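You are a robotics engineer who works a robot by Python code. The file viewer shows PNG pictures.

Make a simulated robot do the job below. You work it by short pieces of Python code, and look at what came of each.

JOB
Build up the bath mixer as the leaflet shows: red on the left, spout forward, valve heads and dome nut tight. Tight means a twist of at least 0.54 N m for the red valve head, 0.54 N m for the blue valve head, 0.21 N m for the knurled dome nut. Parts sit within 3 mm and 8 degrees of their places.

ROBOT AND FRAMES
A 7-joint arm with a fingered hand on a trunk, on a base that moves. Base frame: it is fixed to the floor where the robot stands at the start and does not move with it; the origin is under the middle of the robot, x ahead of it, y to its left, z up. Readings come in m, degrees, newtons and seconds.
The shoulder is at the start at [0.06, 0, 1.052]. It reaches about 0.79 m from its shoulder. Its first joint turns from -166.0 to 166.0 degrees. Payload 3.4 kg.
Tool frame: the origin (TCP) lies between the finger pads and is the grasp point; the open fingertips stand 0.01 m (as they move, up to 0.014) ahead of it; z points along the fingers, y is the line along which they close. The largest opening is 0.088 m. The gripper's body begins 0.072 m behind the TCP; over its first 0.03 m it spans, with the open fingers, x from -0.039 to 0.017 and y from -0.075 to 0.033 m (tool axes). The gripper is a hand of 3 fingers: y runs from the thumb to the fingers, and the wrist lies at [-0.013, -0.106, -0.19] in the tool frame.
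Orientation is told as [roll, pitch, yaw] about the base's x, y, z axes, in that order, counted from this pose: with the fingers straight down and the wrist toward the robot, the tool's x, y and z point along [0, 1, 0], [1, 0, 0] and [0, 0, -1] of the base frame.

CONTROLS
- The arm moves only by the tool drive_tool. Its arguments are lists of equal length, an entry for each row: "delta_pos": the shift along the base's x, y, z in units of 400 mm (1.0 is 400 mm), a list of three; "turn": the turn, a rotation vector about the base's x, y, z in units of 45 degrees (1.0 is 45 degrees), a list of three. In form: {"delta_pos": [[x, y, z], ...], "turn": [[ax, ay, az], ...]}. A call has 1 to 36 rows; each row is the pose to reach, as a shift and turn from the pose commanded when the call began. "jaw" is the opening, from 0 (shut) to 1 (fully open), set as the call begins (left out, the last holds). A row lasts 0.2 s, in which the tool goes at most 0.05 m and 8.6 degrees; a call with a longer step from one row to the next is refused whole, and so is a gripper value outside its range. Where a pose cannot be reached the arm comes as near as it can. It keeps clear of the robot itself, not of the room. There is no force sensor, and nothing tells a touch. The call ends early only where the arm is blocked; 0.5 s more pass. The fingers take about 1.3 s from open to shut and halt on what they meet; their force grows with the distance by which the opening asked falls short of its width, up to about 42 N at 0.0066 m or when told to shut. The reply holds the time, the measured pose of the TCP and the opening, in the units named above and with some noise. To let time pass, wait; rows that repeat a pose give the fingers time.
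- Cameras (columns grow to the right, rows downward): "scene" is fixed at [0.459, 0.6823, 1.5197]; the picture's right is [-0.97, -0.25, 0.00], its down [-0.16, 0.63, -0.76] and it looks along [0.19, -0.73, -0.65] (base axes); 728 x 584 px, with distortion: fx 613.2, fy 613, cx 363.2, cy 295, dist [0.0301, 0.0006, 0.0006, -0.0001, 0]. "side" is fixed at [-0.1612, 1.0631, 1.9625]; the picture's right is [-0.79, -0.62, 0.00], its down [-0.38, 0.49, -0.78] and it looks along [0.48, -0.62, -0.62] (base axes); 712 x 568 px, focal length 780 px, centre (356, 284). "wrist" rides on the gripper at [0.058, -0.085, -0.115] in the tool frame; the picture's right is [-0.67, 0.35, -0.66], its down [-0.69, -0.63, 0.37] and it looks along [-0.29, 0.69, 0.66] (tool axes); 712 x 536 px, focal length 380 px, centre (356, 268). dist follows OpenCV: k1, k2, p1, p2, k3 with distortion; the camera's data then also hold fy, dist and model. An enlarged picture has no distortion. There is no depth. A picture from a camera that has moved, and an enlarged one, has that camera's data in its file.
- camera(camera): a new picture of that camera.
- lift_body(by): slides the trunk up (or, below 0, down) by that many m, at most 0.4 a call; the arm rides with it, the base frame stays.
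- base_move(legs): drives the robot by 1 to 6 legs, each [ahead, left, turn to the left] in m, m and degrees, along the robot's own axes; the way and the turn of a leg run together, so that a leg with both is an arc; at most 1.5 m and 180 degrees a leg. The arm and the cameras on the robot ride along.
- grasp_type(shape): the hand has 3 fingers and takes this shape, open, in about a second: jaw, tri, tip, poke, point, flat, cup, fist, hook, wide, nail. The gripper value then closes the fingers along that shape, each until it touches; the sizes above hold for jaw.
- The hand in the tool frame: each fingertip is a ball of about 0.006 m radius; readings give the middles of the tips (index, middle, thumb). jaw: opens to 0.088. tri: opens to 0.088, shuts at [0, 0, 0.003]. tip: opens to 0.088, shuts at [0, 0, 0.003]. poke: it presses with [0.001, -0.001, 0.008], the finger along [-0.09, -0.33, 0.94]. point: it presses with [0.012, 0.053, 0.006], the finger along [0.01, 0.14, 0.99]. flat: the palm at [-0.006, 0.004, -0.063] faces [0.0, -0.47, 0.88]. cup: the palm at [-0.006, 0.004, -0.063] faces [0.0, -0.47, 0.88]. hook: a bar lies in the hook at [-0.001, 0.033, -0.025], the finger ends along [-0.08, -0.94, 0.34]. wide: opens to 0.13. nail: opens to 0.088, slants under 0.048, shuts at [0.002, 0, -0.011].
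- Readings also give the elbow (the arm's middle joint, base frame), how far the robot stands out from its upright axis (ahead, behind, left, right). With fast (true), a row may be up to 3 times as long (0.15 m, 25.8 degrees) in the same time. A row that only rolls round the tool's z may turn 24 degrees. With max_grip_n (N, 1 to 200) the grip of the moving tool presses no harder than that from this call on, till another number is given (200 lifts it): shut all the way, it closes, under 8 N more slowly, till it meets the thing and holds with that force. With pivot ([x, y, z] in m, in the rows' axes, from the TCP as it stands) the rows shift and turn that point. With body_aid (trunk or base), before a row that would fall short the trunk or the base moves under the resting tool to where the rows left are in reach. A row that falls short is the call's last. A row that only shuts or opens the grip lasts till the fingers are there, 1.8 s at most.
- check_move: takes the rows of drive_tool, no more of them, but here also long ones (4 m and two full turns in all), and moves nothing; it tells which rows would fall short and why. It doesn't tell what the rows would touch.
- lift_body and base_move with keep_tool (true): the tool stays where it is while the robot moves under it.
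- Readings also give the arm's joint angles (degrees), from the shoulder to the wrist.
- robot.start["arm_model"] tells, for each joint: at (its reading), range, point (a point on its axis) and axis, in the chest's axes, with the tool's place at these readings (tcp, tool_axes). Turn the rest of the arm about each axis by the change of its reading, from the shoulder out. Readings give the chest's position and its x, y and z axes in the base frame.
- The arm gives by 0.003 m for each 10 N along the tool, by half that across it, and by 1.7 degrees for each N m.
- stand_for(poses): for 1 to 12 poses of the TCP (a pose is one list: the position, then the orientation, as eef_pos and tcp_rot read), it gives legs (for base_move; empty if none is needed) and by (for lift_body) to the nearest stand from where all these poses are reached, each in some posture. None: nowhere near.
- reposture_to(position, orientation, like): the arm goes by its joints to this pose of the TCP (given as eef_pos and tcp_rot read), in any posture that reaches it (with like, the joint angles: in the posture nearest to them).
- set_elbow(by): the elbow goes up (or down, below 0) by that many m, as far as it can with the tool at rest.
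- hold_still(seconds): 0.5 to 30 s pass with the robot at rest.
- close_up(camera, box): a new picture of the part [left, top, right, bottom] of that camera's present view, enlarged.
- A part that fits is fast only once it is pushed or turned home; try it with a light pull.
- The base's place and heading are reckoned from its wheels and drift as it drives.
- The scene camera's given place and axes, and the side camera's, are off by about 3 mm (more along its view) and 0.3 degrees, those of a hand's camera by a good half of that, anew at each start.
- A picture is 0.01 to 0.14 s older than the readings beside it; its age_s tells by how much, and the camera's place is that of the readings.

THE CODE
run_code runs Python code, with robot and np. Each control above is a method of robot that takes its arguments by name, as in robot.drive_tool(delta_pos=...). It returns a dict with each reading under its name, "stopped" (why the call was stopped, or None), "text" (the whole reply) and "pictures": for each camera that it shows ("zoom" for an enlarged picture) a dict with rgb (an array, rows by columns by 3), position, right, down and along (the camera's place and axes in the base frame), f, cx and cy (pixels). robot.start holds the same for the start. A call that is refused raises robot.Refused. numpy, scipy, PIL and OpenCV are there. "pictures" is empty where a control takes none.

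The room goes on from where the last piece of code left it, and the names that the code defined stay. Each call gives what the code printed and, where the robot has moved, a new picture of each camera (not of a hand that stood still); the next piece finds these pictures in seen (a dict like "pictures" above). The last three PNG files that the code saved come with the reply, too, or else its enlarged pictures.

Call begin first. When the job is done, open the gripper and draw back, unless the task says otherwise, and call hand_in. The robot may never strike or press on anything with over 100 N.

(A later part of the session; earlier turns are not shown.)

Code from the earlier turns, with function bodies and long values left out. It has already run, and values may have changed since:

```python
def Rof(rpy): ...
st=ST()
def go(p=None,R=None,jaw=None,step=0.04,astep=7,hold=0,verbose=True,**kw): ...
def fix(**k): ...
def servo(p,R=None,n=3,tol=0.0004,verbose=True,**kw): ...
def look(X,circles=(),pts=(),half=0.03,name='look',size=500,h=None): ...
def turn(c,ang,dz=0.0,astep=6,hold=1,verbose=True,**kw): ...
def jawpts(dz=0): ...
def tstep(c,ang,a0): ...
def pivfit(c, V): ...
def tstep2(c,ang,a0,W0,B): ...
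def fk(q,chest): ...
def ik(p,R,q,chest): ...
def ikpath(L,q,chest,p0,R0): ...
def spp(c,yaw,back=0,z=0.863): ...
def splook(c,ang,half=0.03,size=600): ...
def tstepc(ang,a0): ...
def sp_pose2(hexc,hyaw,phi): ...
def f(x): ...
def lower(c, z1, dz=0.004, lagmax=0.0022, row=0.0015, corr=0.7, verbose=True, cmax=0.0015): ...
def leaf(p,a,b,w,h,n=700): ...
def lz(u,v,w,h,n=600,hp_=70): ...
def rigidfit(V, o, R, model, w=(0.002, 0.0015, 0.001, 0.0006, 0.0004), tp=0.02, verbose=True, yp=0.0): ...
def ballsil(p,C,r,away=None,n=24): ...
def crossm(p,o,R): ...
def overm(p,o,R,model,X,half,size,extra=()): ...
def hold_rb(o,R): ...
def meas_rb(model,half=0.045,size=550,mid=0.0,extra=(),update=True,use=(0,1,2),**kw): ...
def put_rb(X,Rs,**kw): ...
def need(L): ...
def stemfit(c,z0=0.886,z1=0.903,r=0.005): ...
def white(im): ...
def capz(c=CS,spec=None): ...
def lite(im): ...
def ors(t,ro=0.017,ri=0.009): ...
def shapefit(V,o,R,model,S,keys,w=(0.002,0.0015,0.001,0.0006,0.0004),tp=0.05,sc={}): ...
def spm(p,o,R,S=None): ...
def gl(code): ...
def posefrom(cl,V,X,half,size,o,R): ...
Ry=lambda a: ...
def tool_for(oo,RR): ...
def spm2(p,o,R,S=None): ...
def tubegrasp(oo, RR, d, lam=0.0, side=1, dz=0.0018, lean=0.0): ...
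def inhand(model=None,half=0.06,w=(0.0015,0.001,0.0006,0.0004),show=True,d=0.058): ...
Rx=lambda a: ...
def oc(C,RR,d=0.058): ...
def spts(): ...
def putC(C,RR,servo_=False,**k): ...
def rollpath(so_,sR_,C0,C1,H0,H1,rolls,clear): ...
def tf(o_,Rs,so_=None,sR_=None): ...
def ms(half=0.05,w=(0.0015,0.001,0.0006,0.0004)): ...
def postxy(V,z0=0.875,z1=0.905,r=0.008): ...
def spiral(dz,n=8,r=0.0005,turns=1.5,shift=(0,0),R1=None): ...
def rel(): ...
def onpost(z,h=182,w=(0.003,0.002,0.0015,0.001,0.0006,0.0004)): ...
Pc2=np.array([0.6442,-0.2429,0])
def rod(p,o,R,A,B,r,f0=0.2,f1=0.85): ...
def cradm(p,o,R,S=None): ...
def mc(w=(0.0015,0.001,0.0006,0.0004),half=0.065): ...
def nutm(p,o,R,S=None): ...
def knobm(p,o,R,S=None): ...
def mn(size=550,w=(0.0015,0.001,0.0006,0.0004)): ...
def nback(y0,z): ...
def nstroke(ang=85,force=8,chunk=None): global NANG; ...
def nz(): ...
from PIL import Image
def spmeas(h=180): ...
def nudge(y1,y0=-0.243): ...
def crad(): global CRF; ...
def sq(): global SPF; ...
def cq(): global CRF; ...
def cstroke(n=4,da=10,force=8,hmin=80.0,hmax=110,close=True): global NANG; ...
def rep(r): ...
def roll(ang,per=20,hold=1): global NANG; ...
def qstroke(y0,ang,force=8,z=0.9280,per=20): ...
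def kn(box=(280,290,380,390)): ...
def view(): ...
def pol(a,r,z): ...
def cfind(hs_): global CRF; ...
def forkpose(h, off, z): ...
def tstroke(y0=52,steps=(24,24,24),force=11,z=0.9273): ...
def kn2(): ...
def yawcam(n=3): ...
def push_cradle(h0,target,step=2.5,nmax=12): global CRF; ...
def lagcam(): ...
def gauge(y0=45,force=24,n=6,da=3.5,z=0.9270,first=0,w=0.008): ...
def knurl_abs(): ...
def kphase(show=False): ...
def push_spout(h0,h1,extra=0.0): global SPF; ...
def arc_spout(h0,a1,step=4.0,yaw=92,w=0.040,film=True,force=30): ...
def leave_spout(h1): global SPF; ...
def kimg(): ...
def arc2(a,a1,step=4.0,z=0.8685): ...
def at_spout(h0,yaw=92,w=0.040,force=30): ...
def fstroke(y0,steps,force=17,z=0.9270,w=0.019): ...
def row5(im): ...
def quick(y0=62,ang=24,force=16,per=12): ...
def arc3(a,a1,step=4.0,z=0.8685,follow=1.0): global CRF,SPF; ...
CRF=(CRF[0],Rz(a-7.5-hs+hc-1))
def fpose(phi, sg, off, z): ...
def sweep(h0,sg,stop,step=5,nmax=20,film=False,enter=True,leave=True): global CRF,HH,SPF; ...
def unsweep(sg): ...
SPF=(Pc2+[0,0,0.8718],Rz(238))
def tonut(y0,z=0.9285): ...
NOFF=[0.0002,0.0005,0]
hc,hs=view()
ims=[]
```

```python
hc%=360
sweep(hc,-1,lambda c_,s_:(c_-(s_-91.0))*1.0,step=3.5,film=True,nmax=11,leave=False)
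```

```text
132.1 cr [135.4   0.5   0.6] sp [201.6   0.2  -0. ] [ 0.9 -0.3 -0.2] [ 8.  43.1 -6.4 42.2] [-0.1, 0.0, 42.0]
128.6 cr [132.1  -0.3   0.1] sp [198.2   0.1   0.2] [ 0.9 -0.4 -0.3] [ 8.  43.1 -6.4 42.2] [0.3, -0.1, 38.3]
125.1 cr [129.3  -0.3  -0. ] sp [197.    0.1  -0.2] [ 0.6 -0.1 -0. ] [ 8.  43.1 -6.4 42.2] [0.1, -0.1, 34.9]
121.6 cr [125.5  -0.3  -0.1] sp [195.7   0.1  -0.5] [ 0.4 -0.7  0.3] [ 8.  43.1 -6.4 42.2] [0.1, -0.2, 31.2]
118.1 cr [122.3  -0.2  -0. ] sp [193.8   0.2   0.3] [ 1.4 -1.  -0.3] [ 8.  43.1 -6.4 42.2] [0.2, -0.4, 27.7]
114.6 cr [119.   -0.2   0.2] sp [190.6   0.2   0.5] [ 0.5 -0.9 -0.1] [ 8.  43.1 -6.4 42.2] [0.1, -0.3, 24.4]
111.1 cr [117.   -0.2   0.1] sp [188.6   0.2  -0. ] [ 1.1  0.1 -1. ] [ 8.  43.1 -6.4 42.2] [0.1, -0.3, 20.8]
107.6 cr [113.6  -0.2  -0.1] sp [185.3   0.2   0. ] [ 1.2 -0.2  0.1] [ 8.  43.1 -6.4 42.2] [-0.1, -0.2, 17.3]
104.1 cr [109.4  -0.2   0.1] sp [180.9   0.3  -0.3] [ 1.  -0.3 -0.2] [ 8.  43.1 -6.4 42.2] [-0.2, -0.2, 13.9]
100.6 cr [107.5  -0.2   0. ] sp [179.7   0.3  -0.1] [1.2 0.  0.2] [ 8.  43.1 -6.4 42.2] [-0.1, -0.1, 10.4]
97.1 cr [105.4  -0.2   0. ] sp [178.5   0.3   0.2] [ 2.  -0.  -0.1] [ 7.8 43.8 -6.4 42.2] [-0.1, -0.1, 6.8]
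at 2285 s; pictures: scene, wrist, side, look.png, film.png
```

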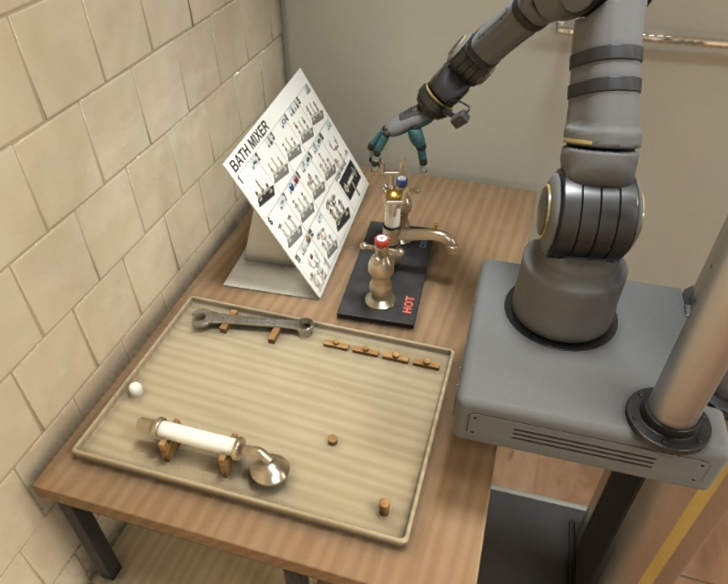

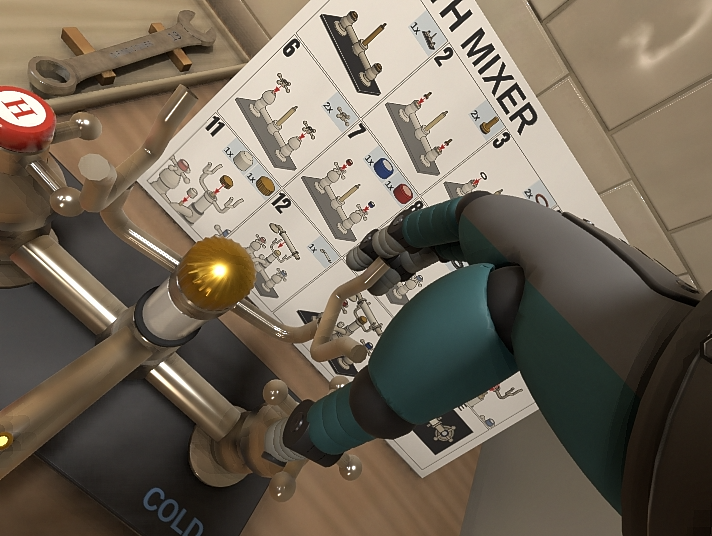

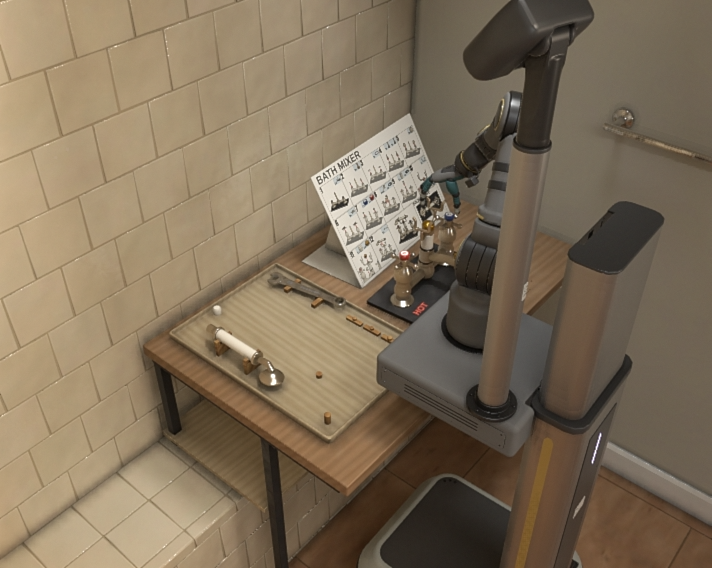

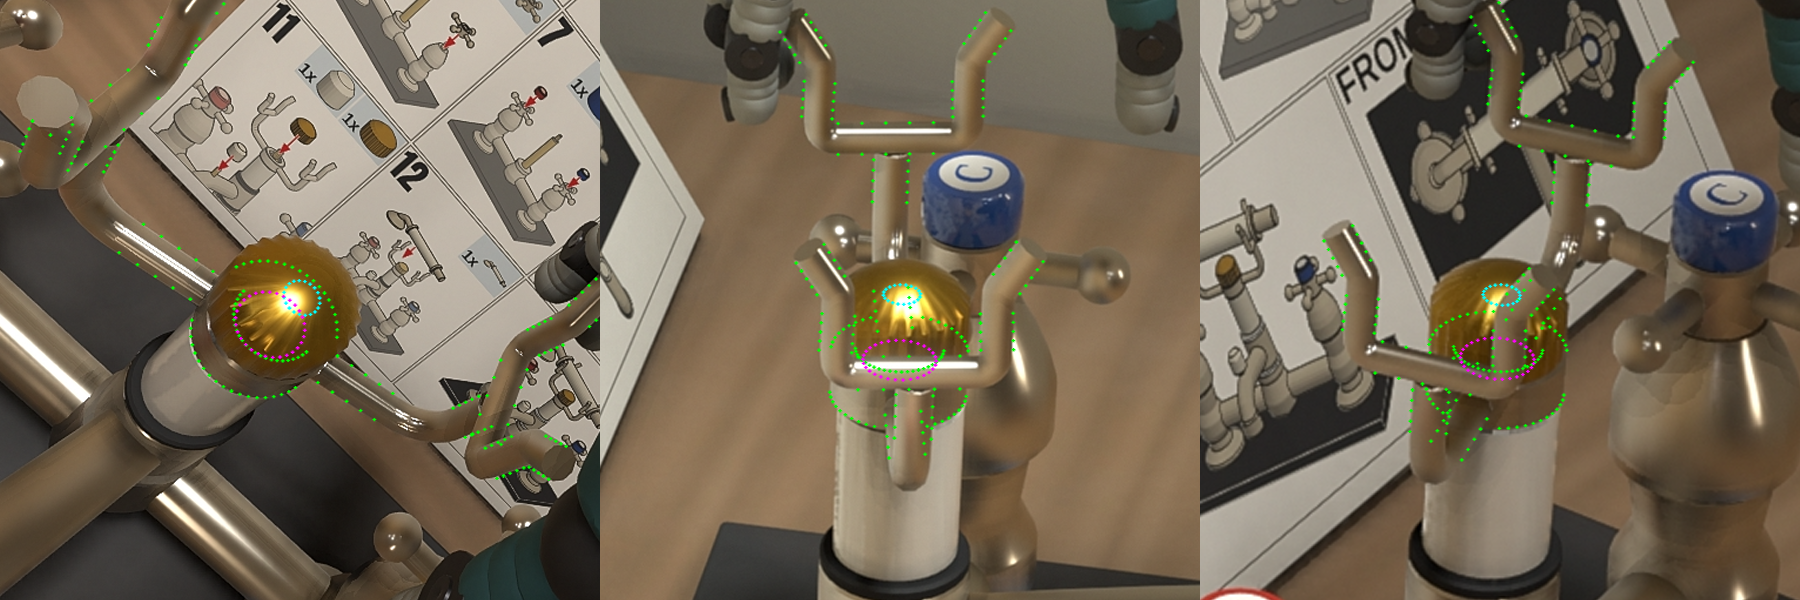

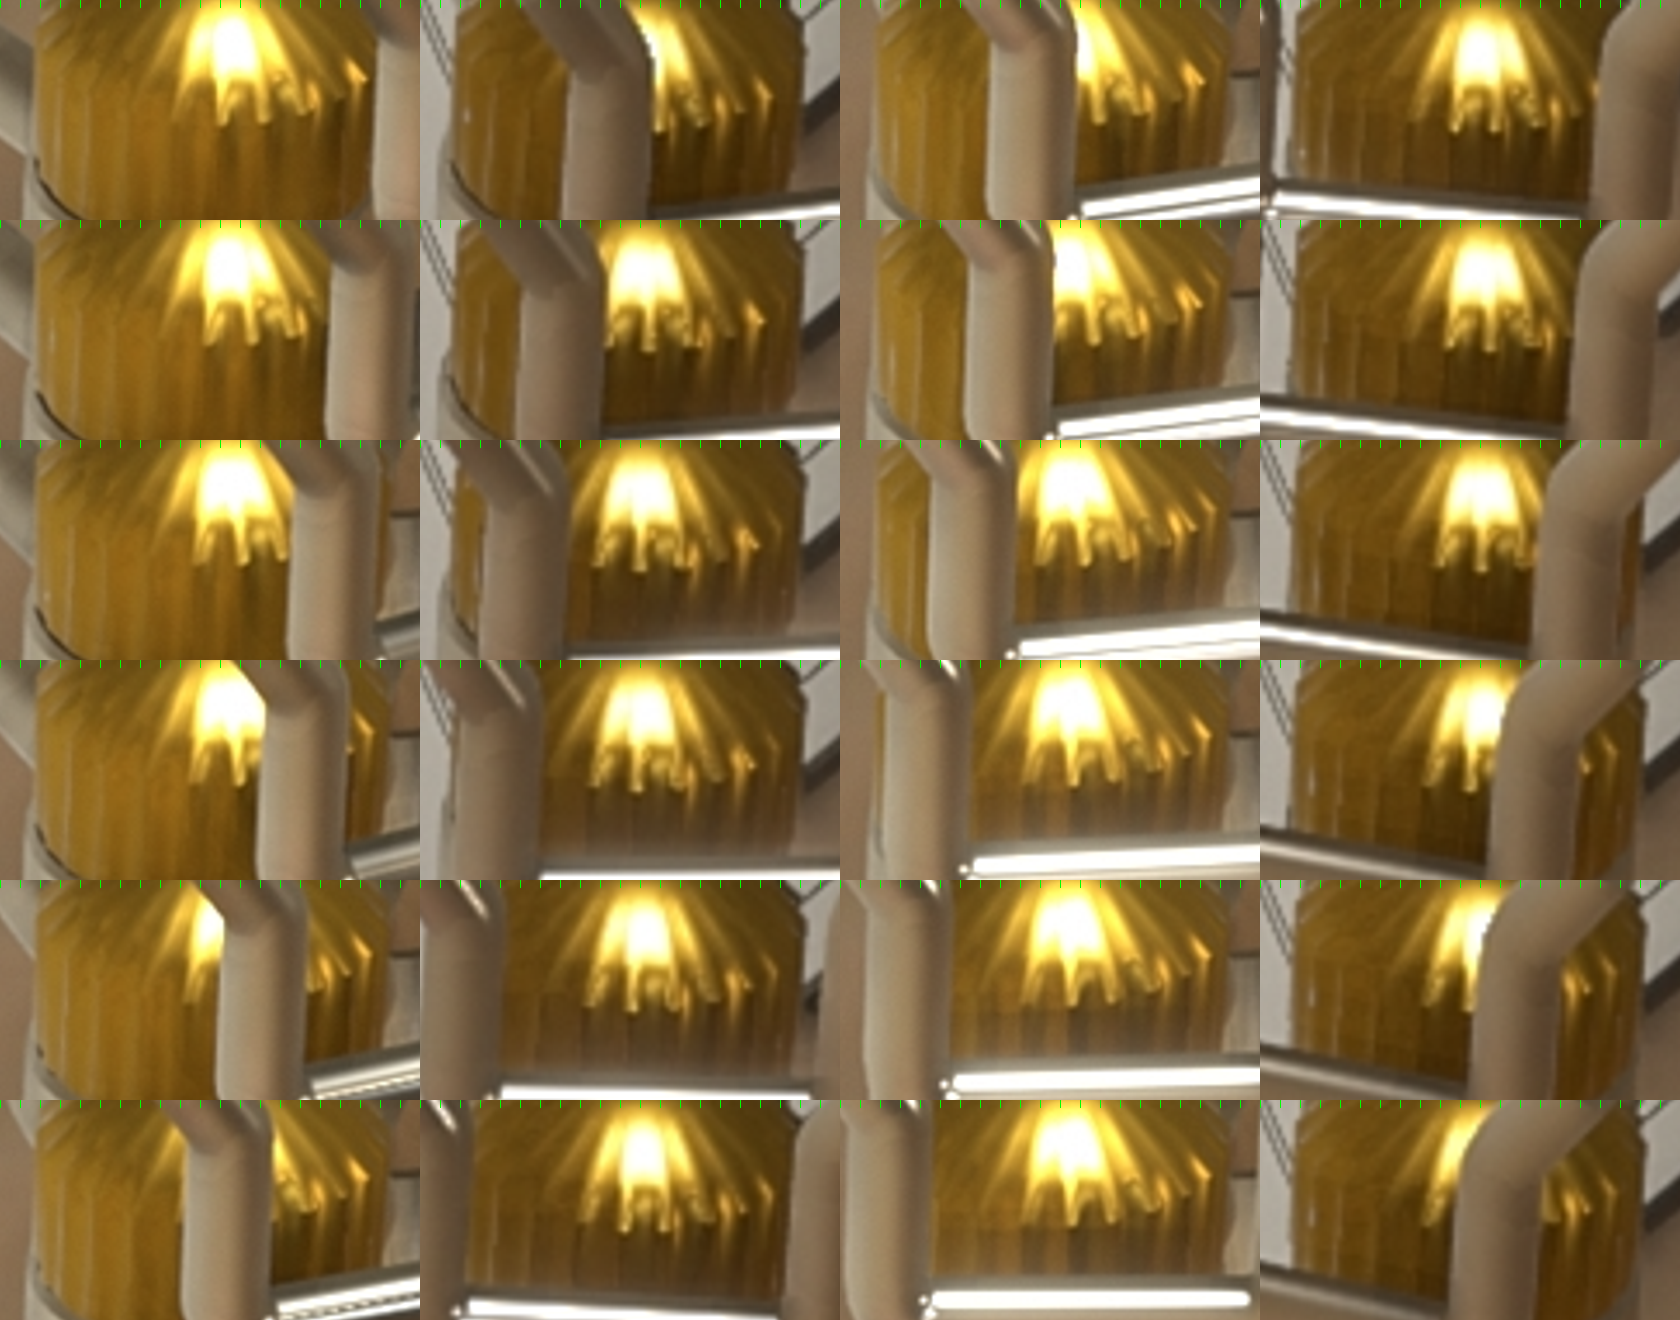

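```python
unsweep(-1);hc,hs=view();print(np.round(CRF[0]*1e3,2),np.round(SPF[0]*1e3,2),kphase())
look(Pc2+[0,0,0.925],half=0.03,name='gap',size=600);a=np.array(Image.open('gap.png'))[:,:,:3]
look(Pc2+[0,0,0.875],half=0.03,name='gap',size=600);b=np.array(Image.open('gap.png'))[:,:,:3]
look(Pc2+[0,0,0.838],half=0.03,name='gap',size=600);c_=np.array(Image.open('gap.png'))[:,:,:3]
Image.fromarray(np.vstack([a,b,c_])).save('cmp.png')
```

```text
VIEW cradle [104.66  -0.92   0.03] 926.2 spout [177.78   0.19   0.34] 871.8
[ 644.3  -243.17  926.17] [ 643.7  -242.86  871.85] [(np.float64(0.8), np.float64(0.012)), (np.float64(12.1), np.float64(0.01)), (np.float64(11.2), np.float64(0.01))]
at 2291 s; pictures: scene, wrist, side, look.png, gap.png, cmp.png
```

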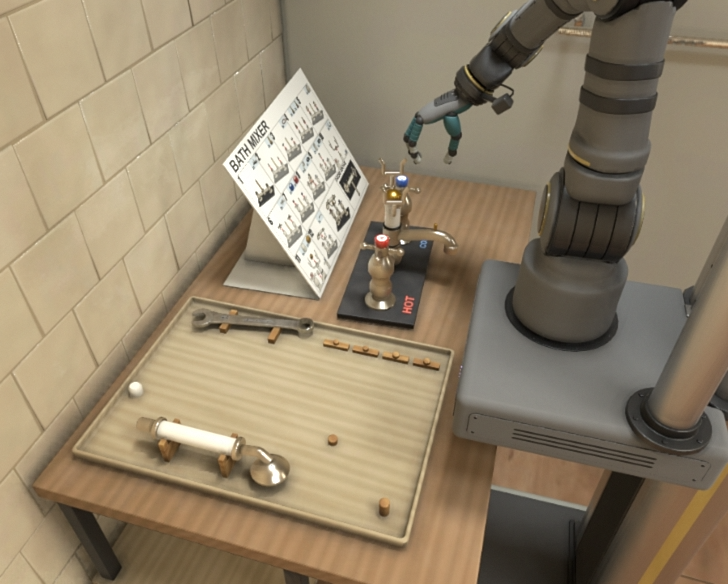

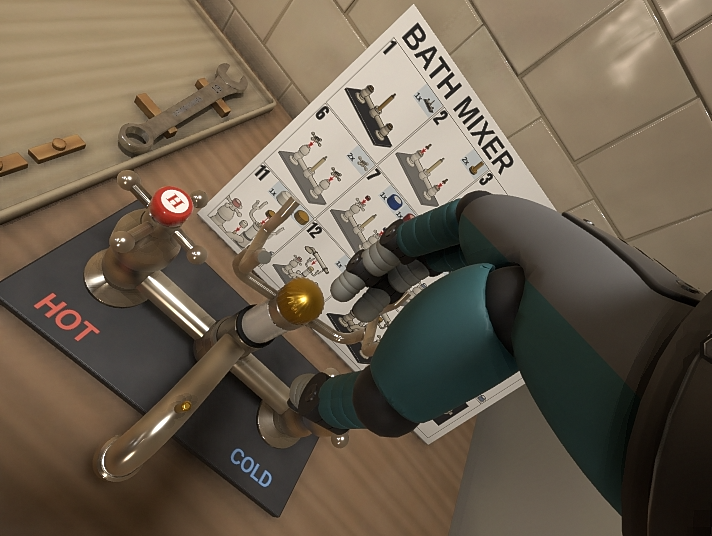

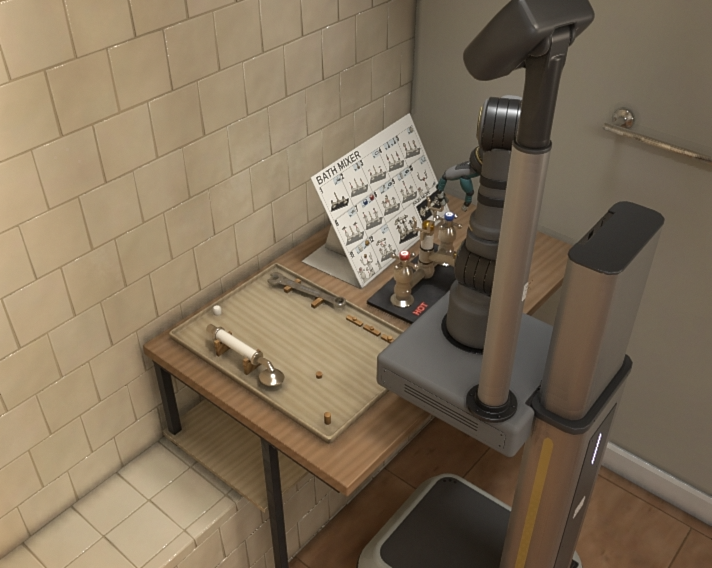

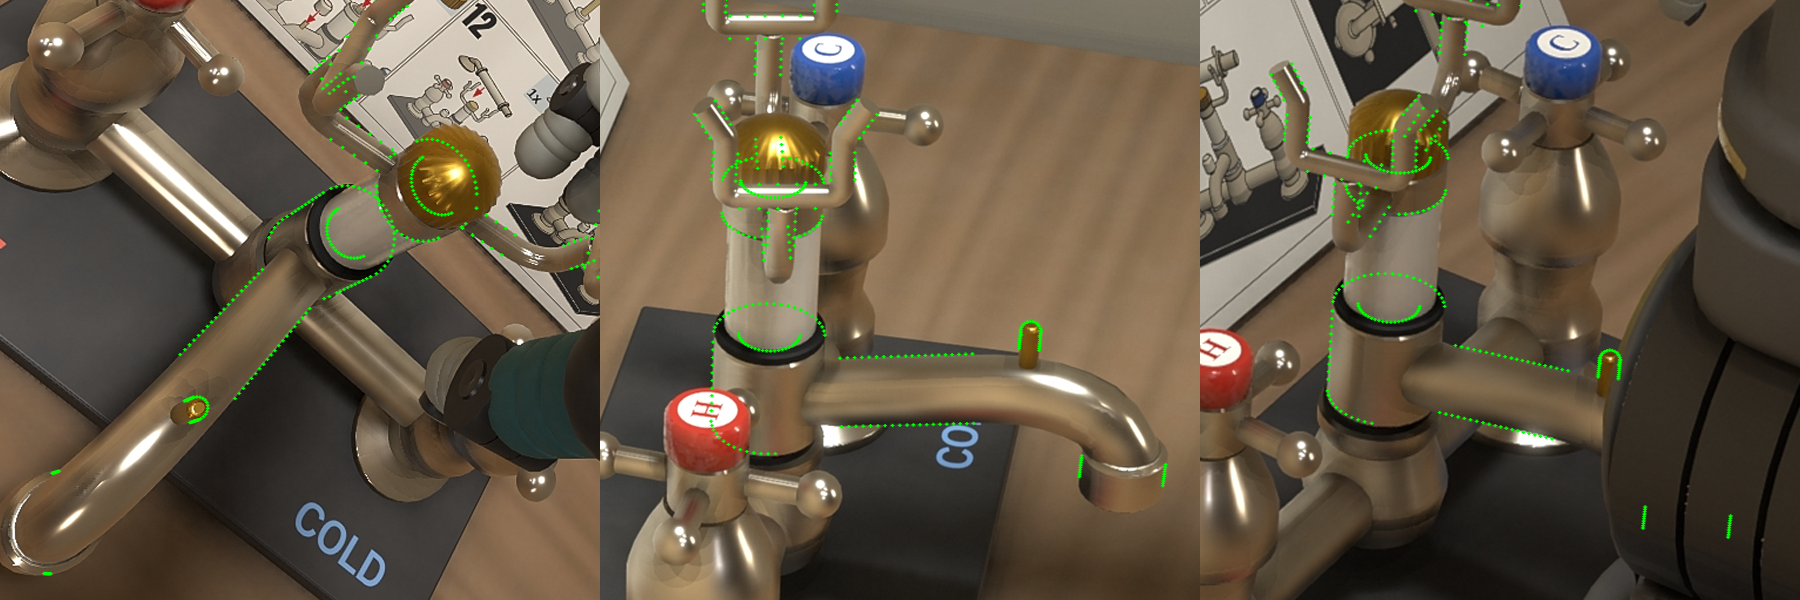

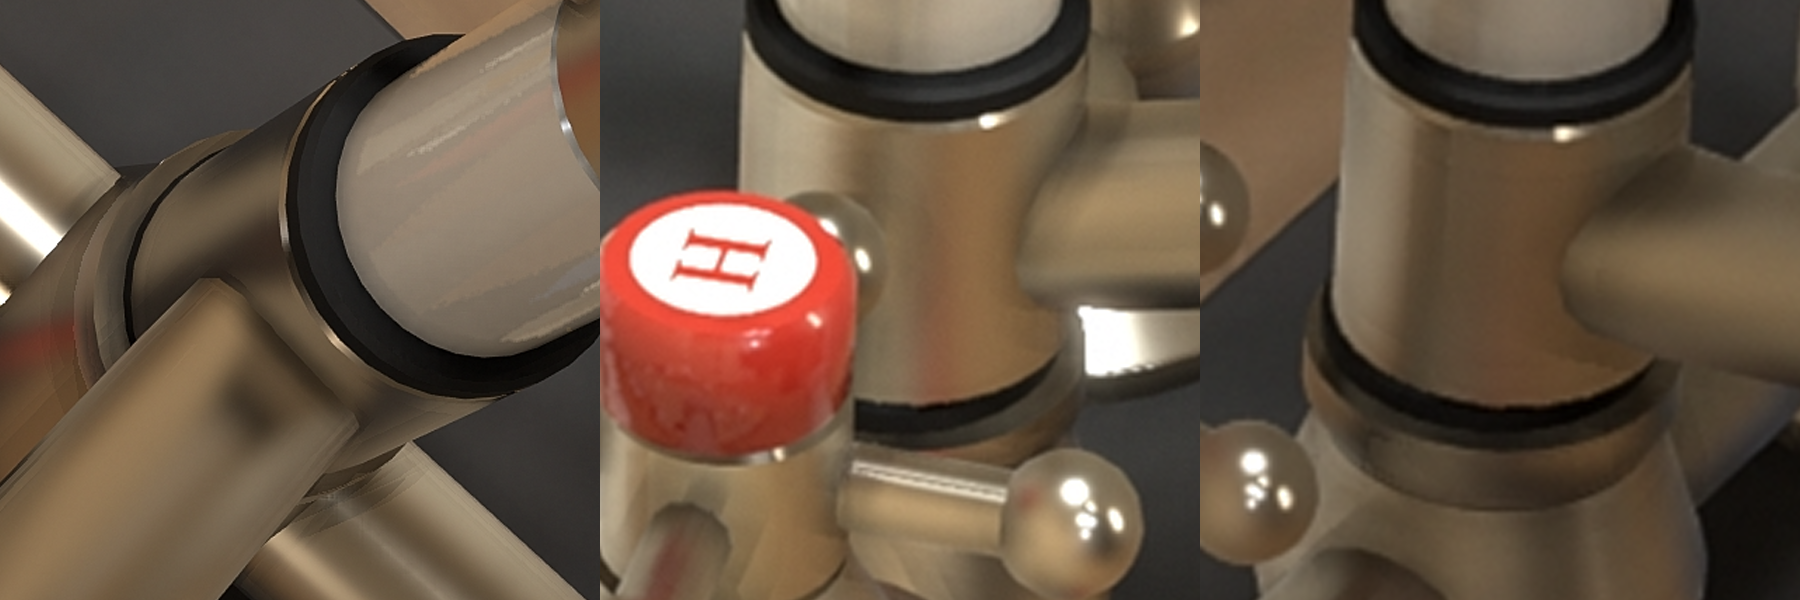

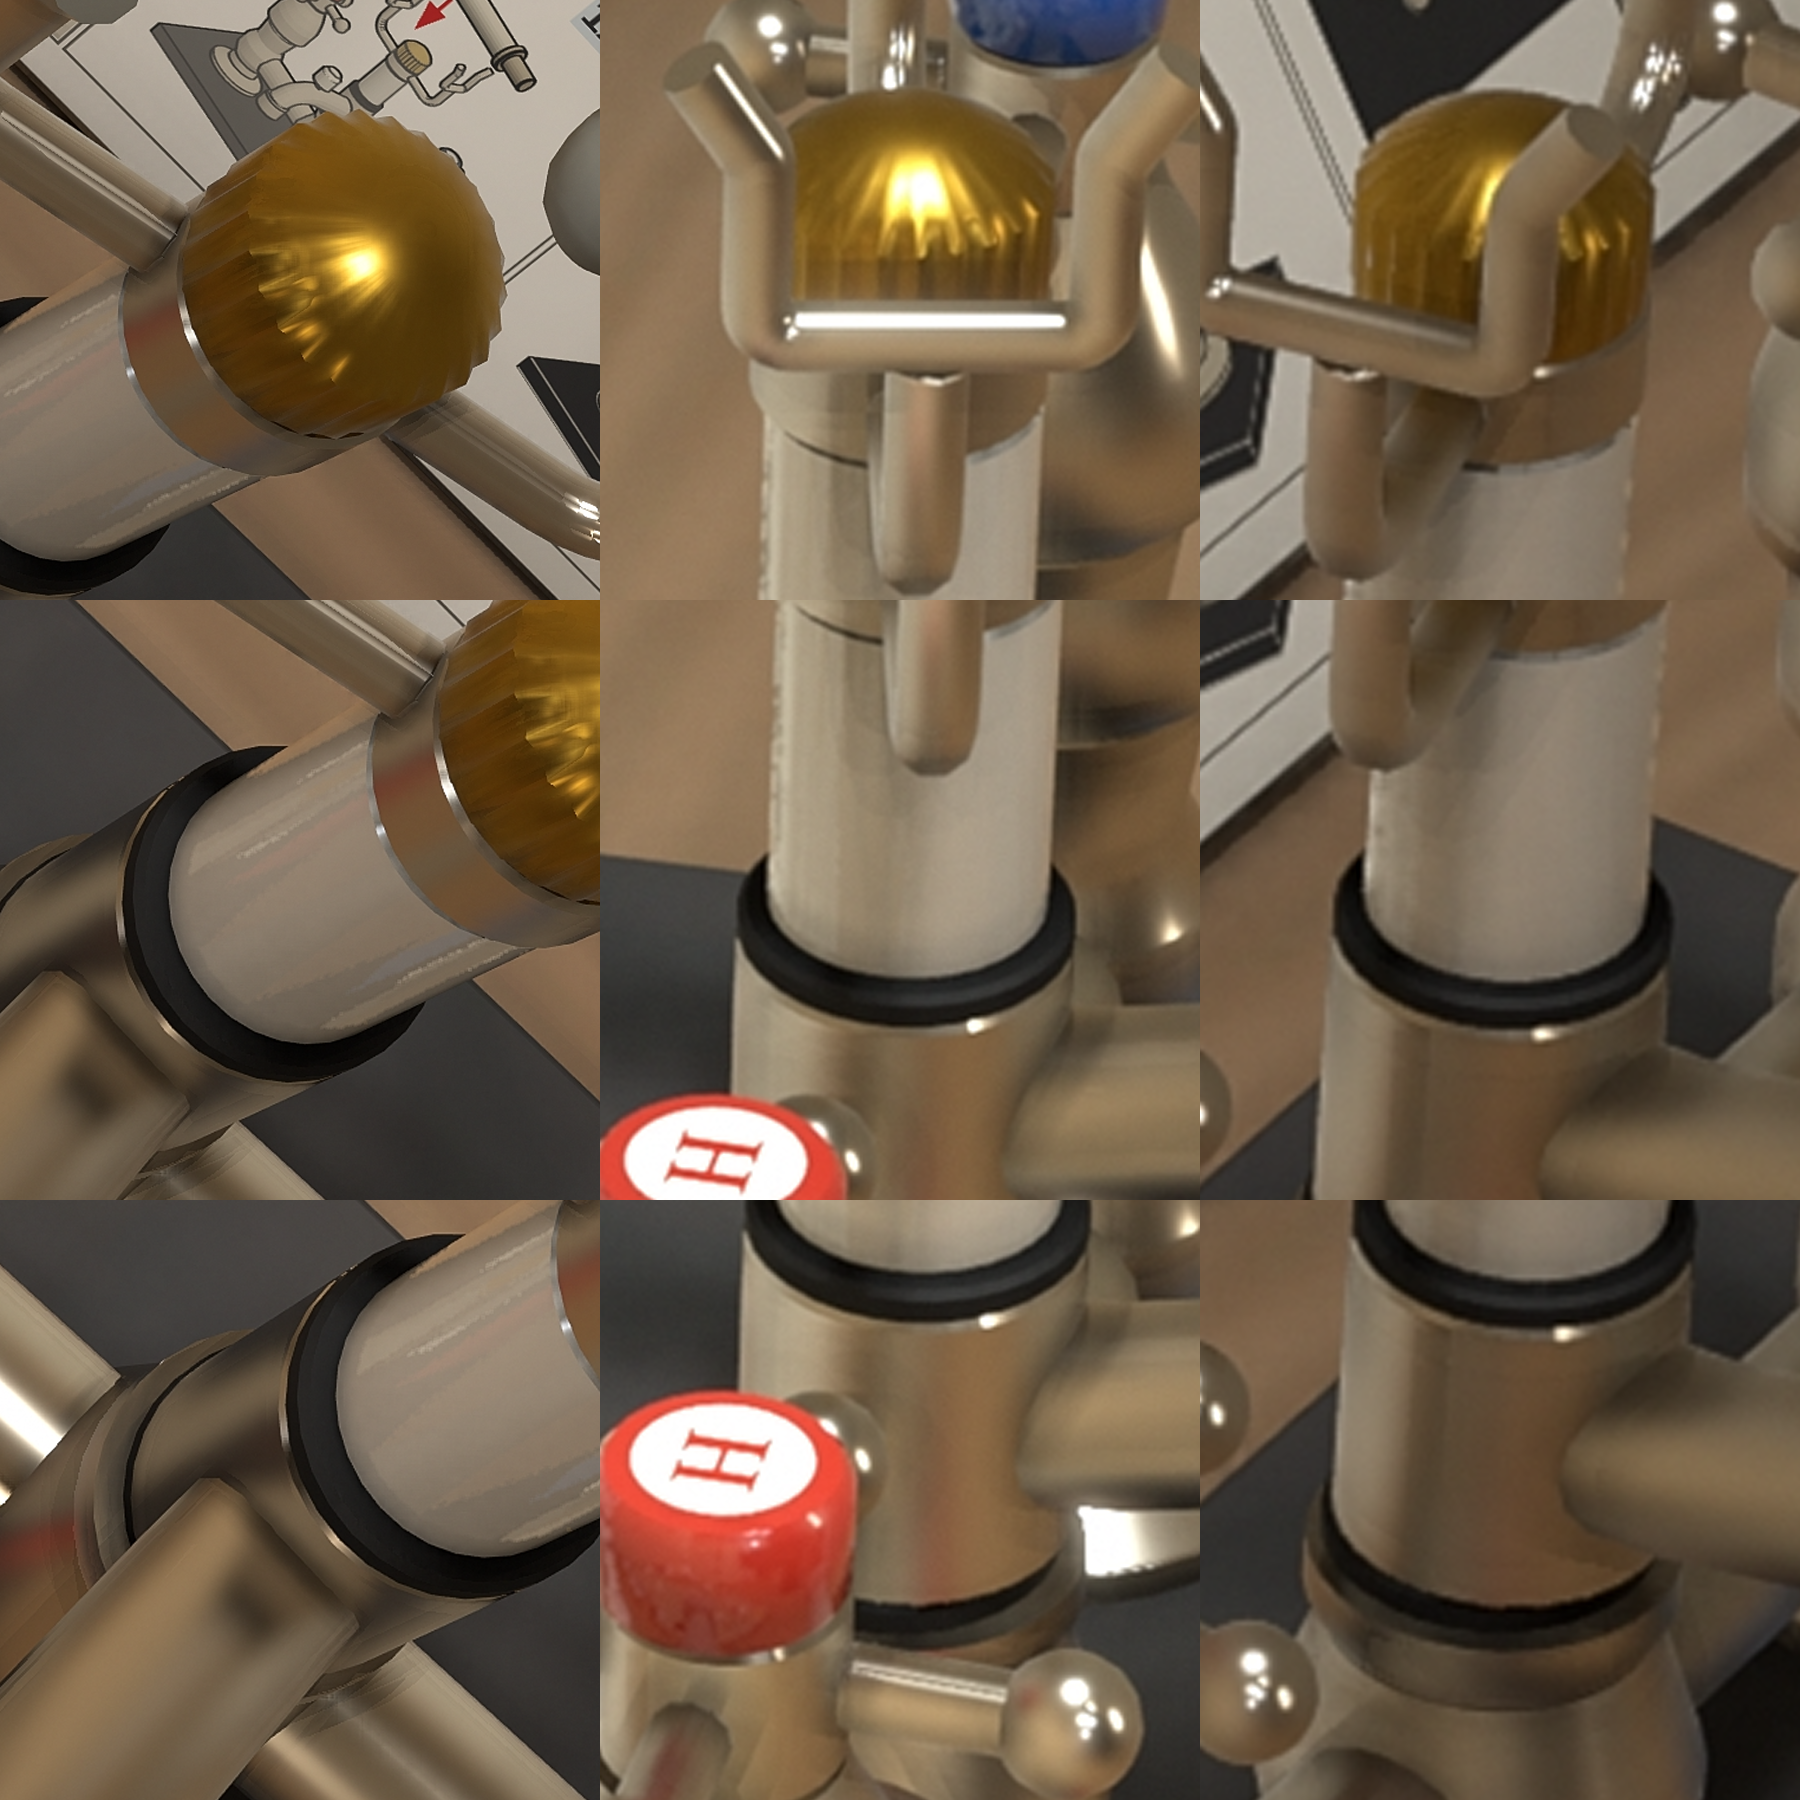

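```python
fstroke(58,[7]*7,force=11,z=0.9272,w=0.019);Image.open('knurl.png').crop((0,0,1800,900)).save('knurl.png')
```

```text
1991.5 t 2296.9 cr [104.6   0.4   0.5] 926.5 sp [177.4   0.1  -0.3] 871.9 yaw 57.9 lag -0.08 tipx [ 7.2 -7.   0.7] open 0.0358
lagcam 0.19 1998.5 t 2299.6 cr [104.6  -0.3   0.3] 926.8 sp [177.6   0.1  -0.1] 872.0 yaw 50.9 lag -0.08 tipx [ 8.1 -8.  -1.7] open 0.0243
lagcam 0.25 2005.5 t 2300.5 cr [104.6   0.1   0.4] 926.6 sp [177.7   0.2   0. ] 872.1 yaw 44.1 lag 0.12 tipx [ 8.1 -6.4 -1.7] open 0.0242
lagcam 0.47 2012.5 t 2301.4 cr [104.7  -0.5   0.2] 926.7 sp [177.7   0.1  -0. ] 871.9 yaw 37.3 lag 0.32 tipx [ 8.1 -6.4 -1.7] open 0.0236
lagcam 0.49 2019.5 t 2302.3 cr [104.5  -0.    0.3] 926.7 sp [177.6   0.2  -0. ] 872.2 yaw 30.3 lag 0.32 tipx [ 7.3 -7.7 -0.7] open 0.0243
lagcam -0.04 2026.5 t 2303.2 cr [104.7  -0.4   0.4] 926.7 sp [177.6   0.2  -0.1] 872.2 yaw 22.9 lag -0.08 tipx [ 7.4 -8.4  1.9] open 0.0239
lagcam 0.41 2033.5 t 2304.1 cr [104.6  -0.5   0.3] 926.9 sp [177.5   0.1  -0.1] 872.3 yaw 16.2 lag 0.22 tipx [ 7.3 -8.4  0. ] open 0.0239
lagcam 0.02 2040.5 t 2305.2 cr [104.6  -0.5   0.2] 926.9 sp [177.8   0.2   0.1] 872.2 yaw 8.9 lag -0.08 tipx [ 7.1 -8.4 -1.3] open 0.0235
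springback cam 0.14 reading 0.10
at 2307 s; pictures: scene, wrist, side, look.png, knurl.png
```

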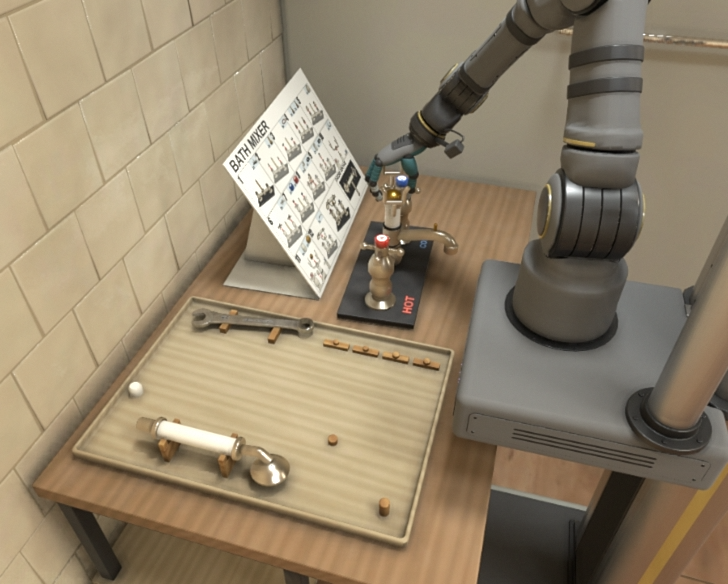

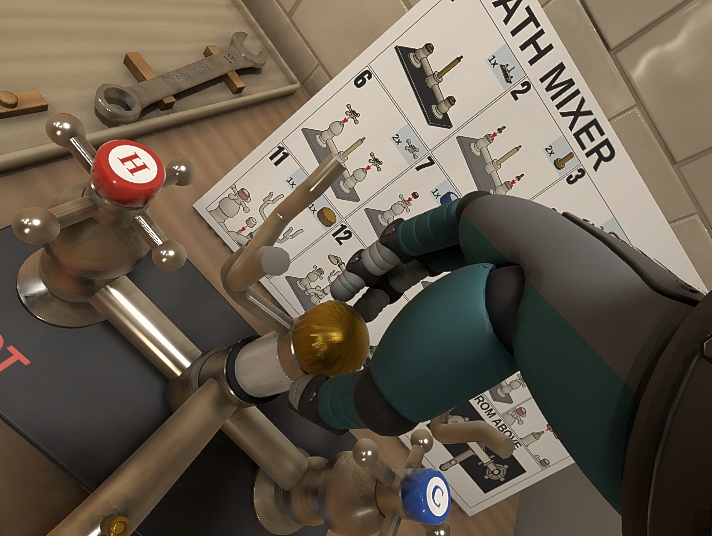

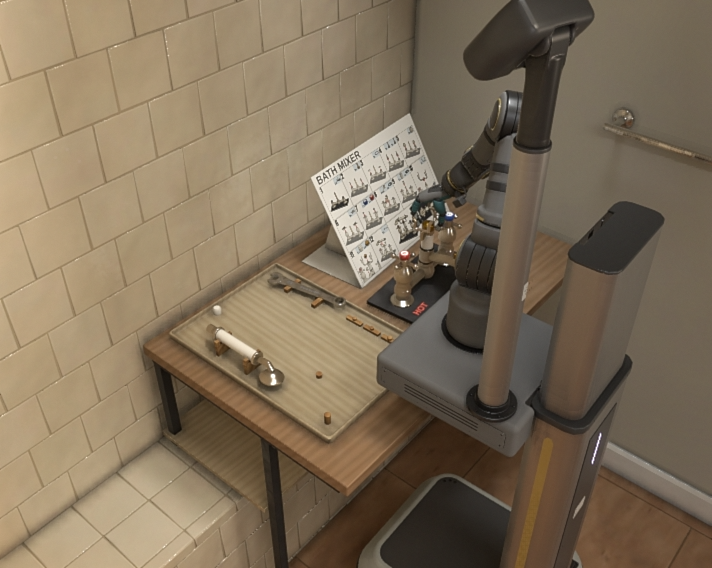

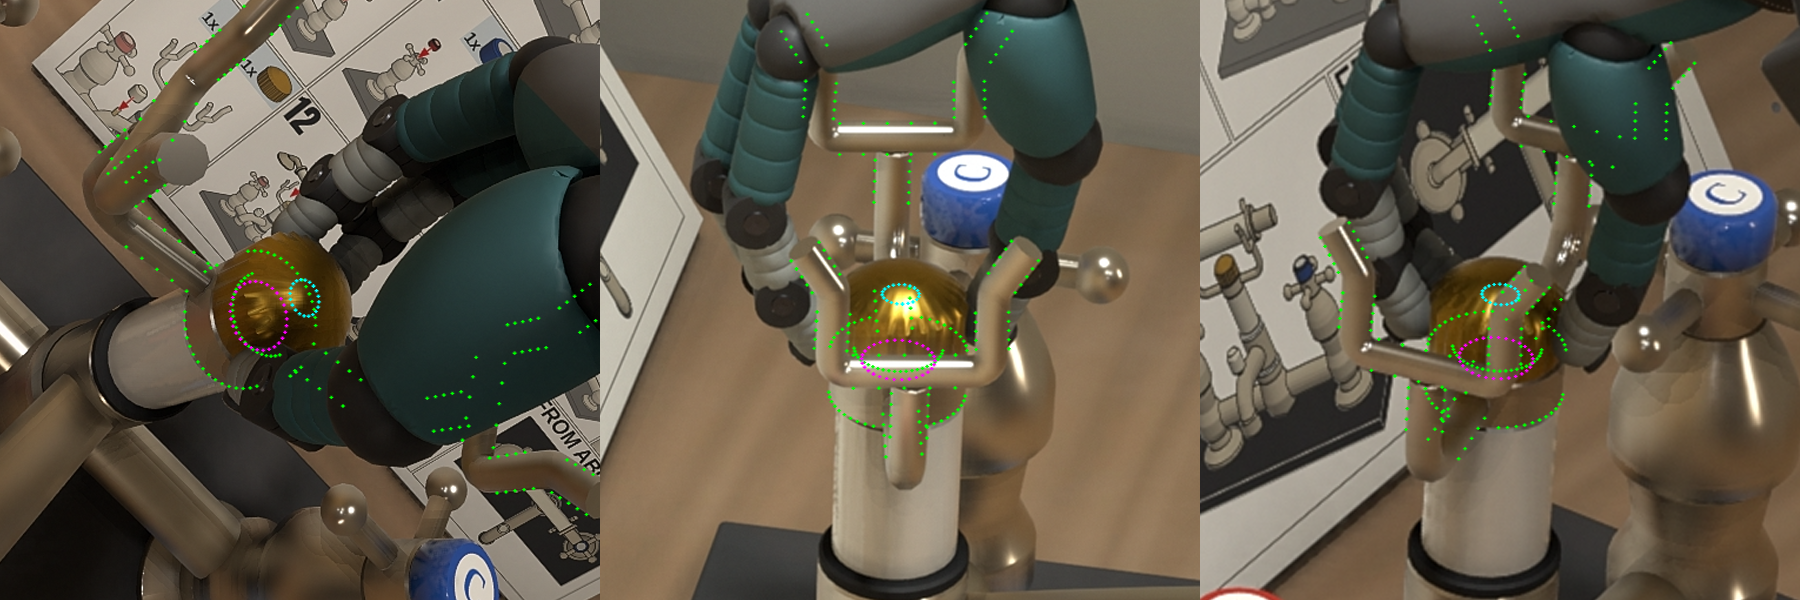

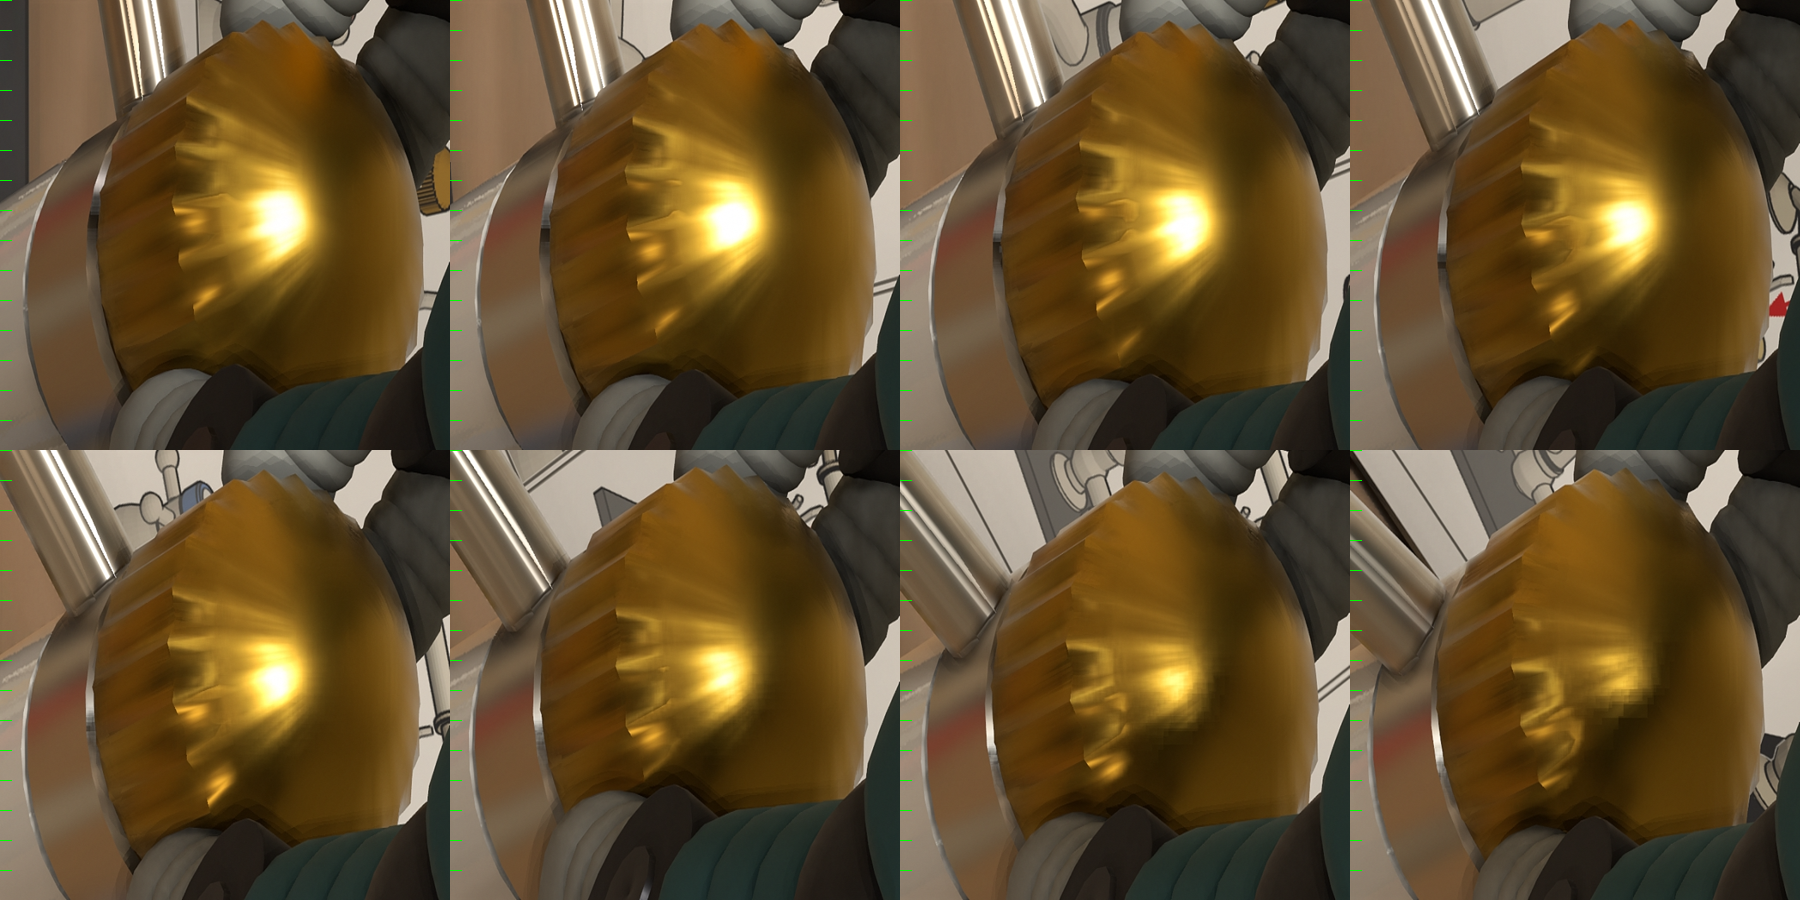

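```python
fix(verbose=False);turn(Pc2,15,astep=8,verbose=False,hold=0);go(st.p+[0,0,0.085],step=0.02,verbose=False)
hc,hs=view();print(kphase())
at_spout(hs)
arc3(hs+5,211,step=4.1)
```

```text
VIEW cradle [104.55  -0.48   0.12] 926.4 spout [177.76   0.19   0.07] 871.7
[(np.float64(1.0), np.float64(0.013)), (np.float64(11.9), np.float64(0.012)), (np.float64(11.3), np.float64(0.008))]
servo 1 [ 551.9 -238.5  868.3] [ 0.02  0.13 92.05] open 0.0398 q [79.1, 43.2, 24.8, 102.1, 2.0, 69.8, -149.1]
pol 186.8 real 185.8 cr [104.8  -0.6  -0.1] sp [178.2   0.6   0. ] lag [0.1 1.5 0.4] [0.1, -0.1, 91.8] [  7.2  28.9  -8.1  27.   -0.3 -26.7]
pol 190.8 real 188.0 cr [105.4  -0.4  -0.1] sp [178.6   0.3  -0.3] lag [-0.5  4.6  0.6] [0.2, -0.2, 91.8] [  7.2  28.2  -7.4  27.8  -0.3 -26.7]
pol 194.9 real 189.3 cr [106.2  -0.3  -0. ] sp [179.8   0.3  -0.3] lag [-1.4  8.8  0.2] [0.3, -0.8, 92.3] [  7.2  29.1  -7.4  29.6  -0.3 -26.7]
pol 198.9 real 193.1 cr [110.4  -0.8   0.1] sp [183.8  -0.1  -0.5] lag [-1.7  9.2 -0.1] [0.4, -0.8, 92.4] [  8.4  25.5  -6.3  25.8  -0.3 -26.7]
pol 202.9 real 197.4 cr [115.8  -0.2  -0.1] sp [189.5  -0.4  -0.1] lag [-2.1  8.7 -0.7] [0.3, -0.4, 92.3] [  5.3  22.   -6.8  22.7   0.2 -27.4]
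pol 207.0 real 201.5 cr [116.1  -0.7   0.1] sp [189.   -0.5  -1.2] lag [-3.5  8.1  0.1] [0.3, -0.6, 92.4] [  8.3  26.3  -6.7  28.9   0.2 -27.4]
pol 211.0 real 203.8 cr [116.8  -1.    0.1] sp [190.2  -0.    0. ] lag [-5.6 10.2  0.1] [0.5, -0.9, 92.9] [  7.9  28.3  -5.5  30.5  -0.2 -26. ]
at 2327 s; pictures: scene, wrist, side, look.png, film.png
```

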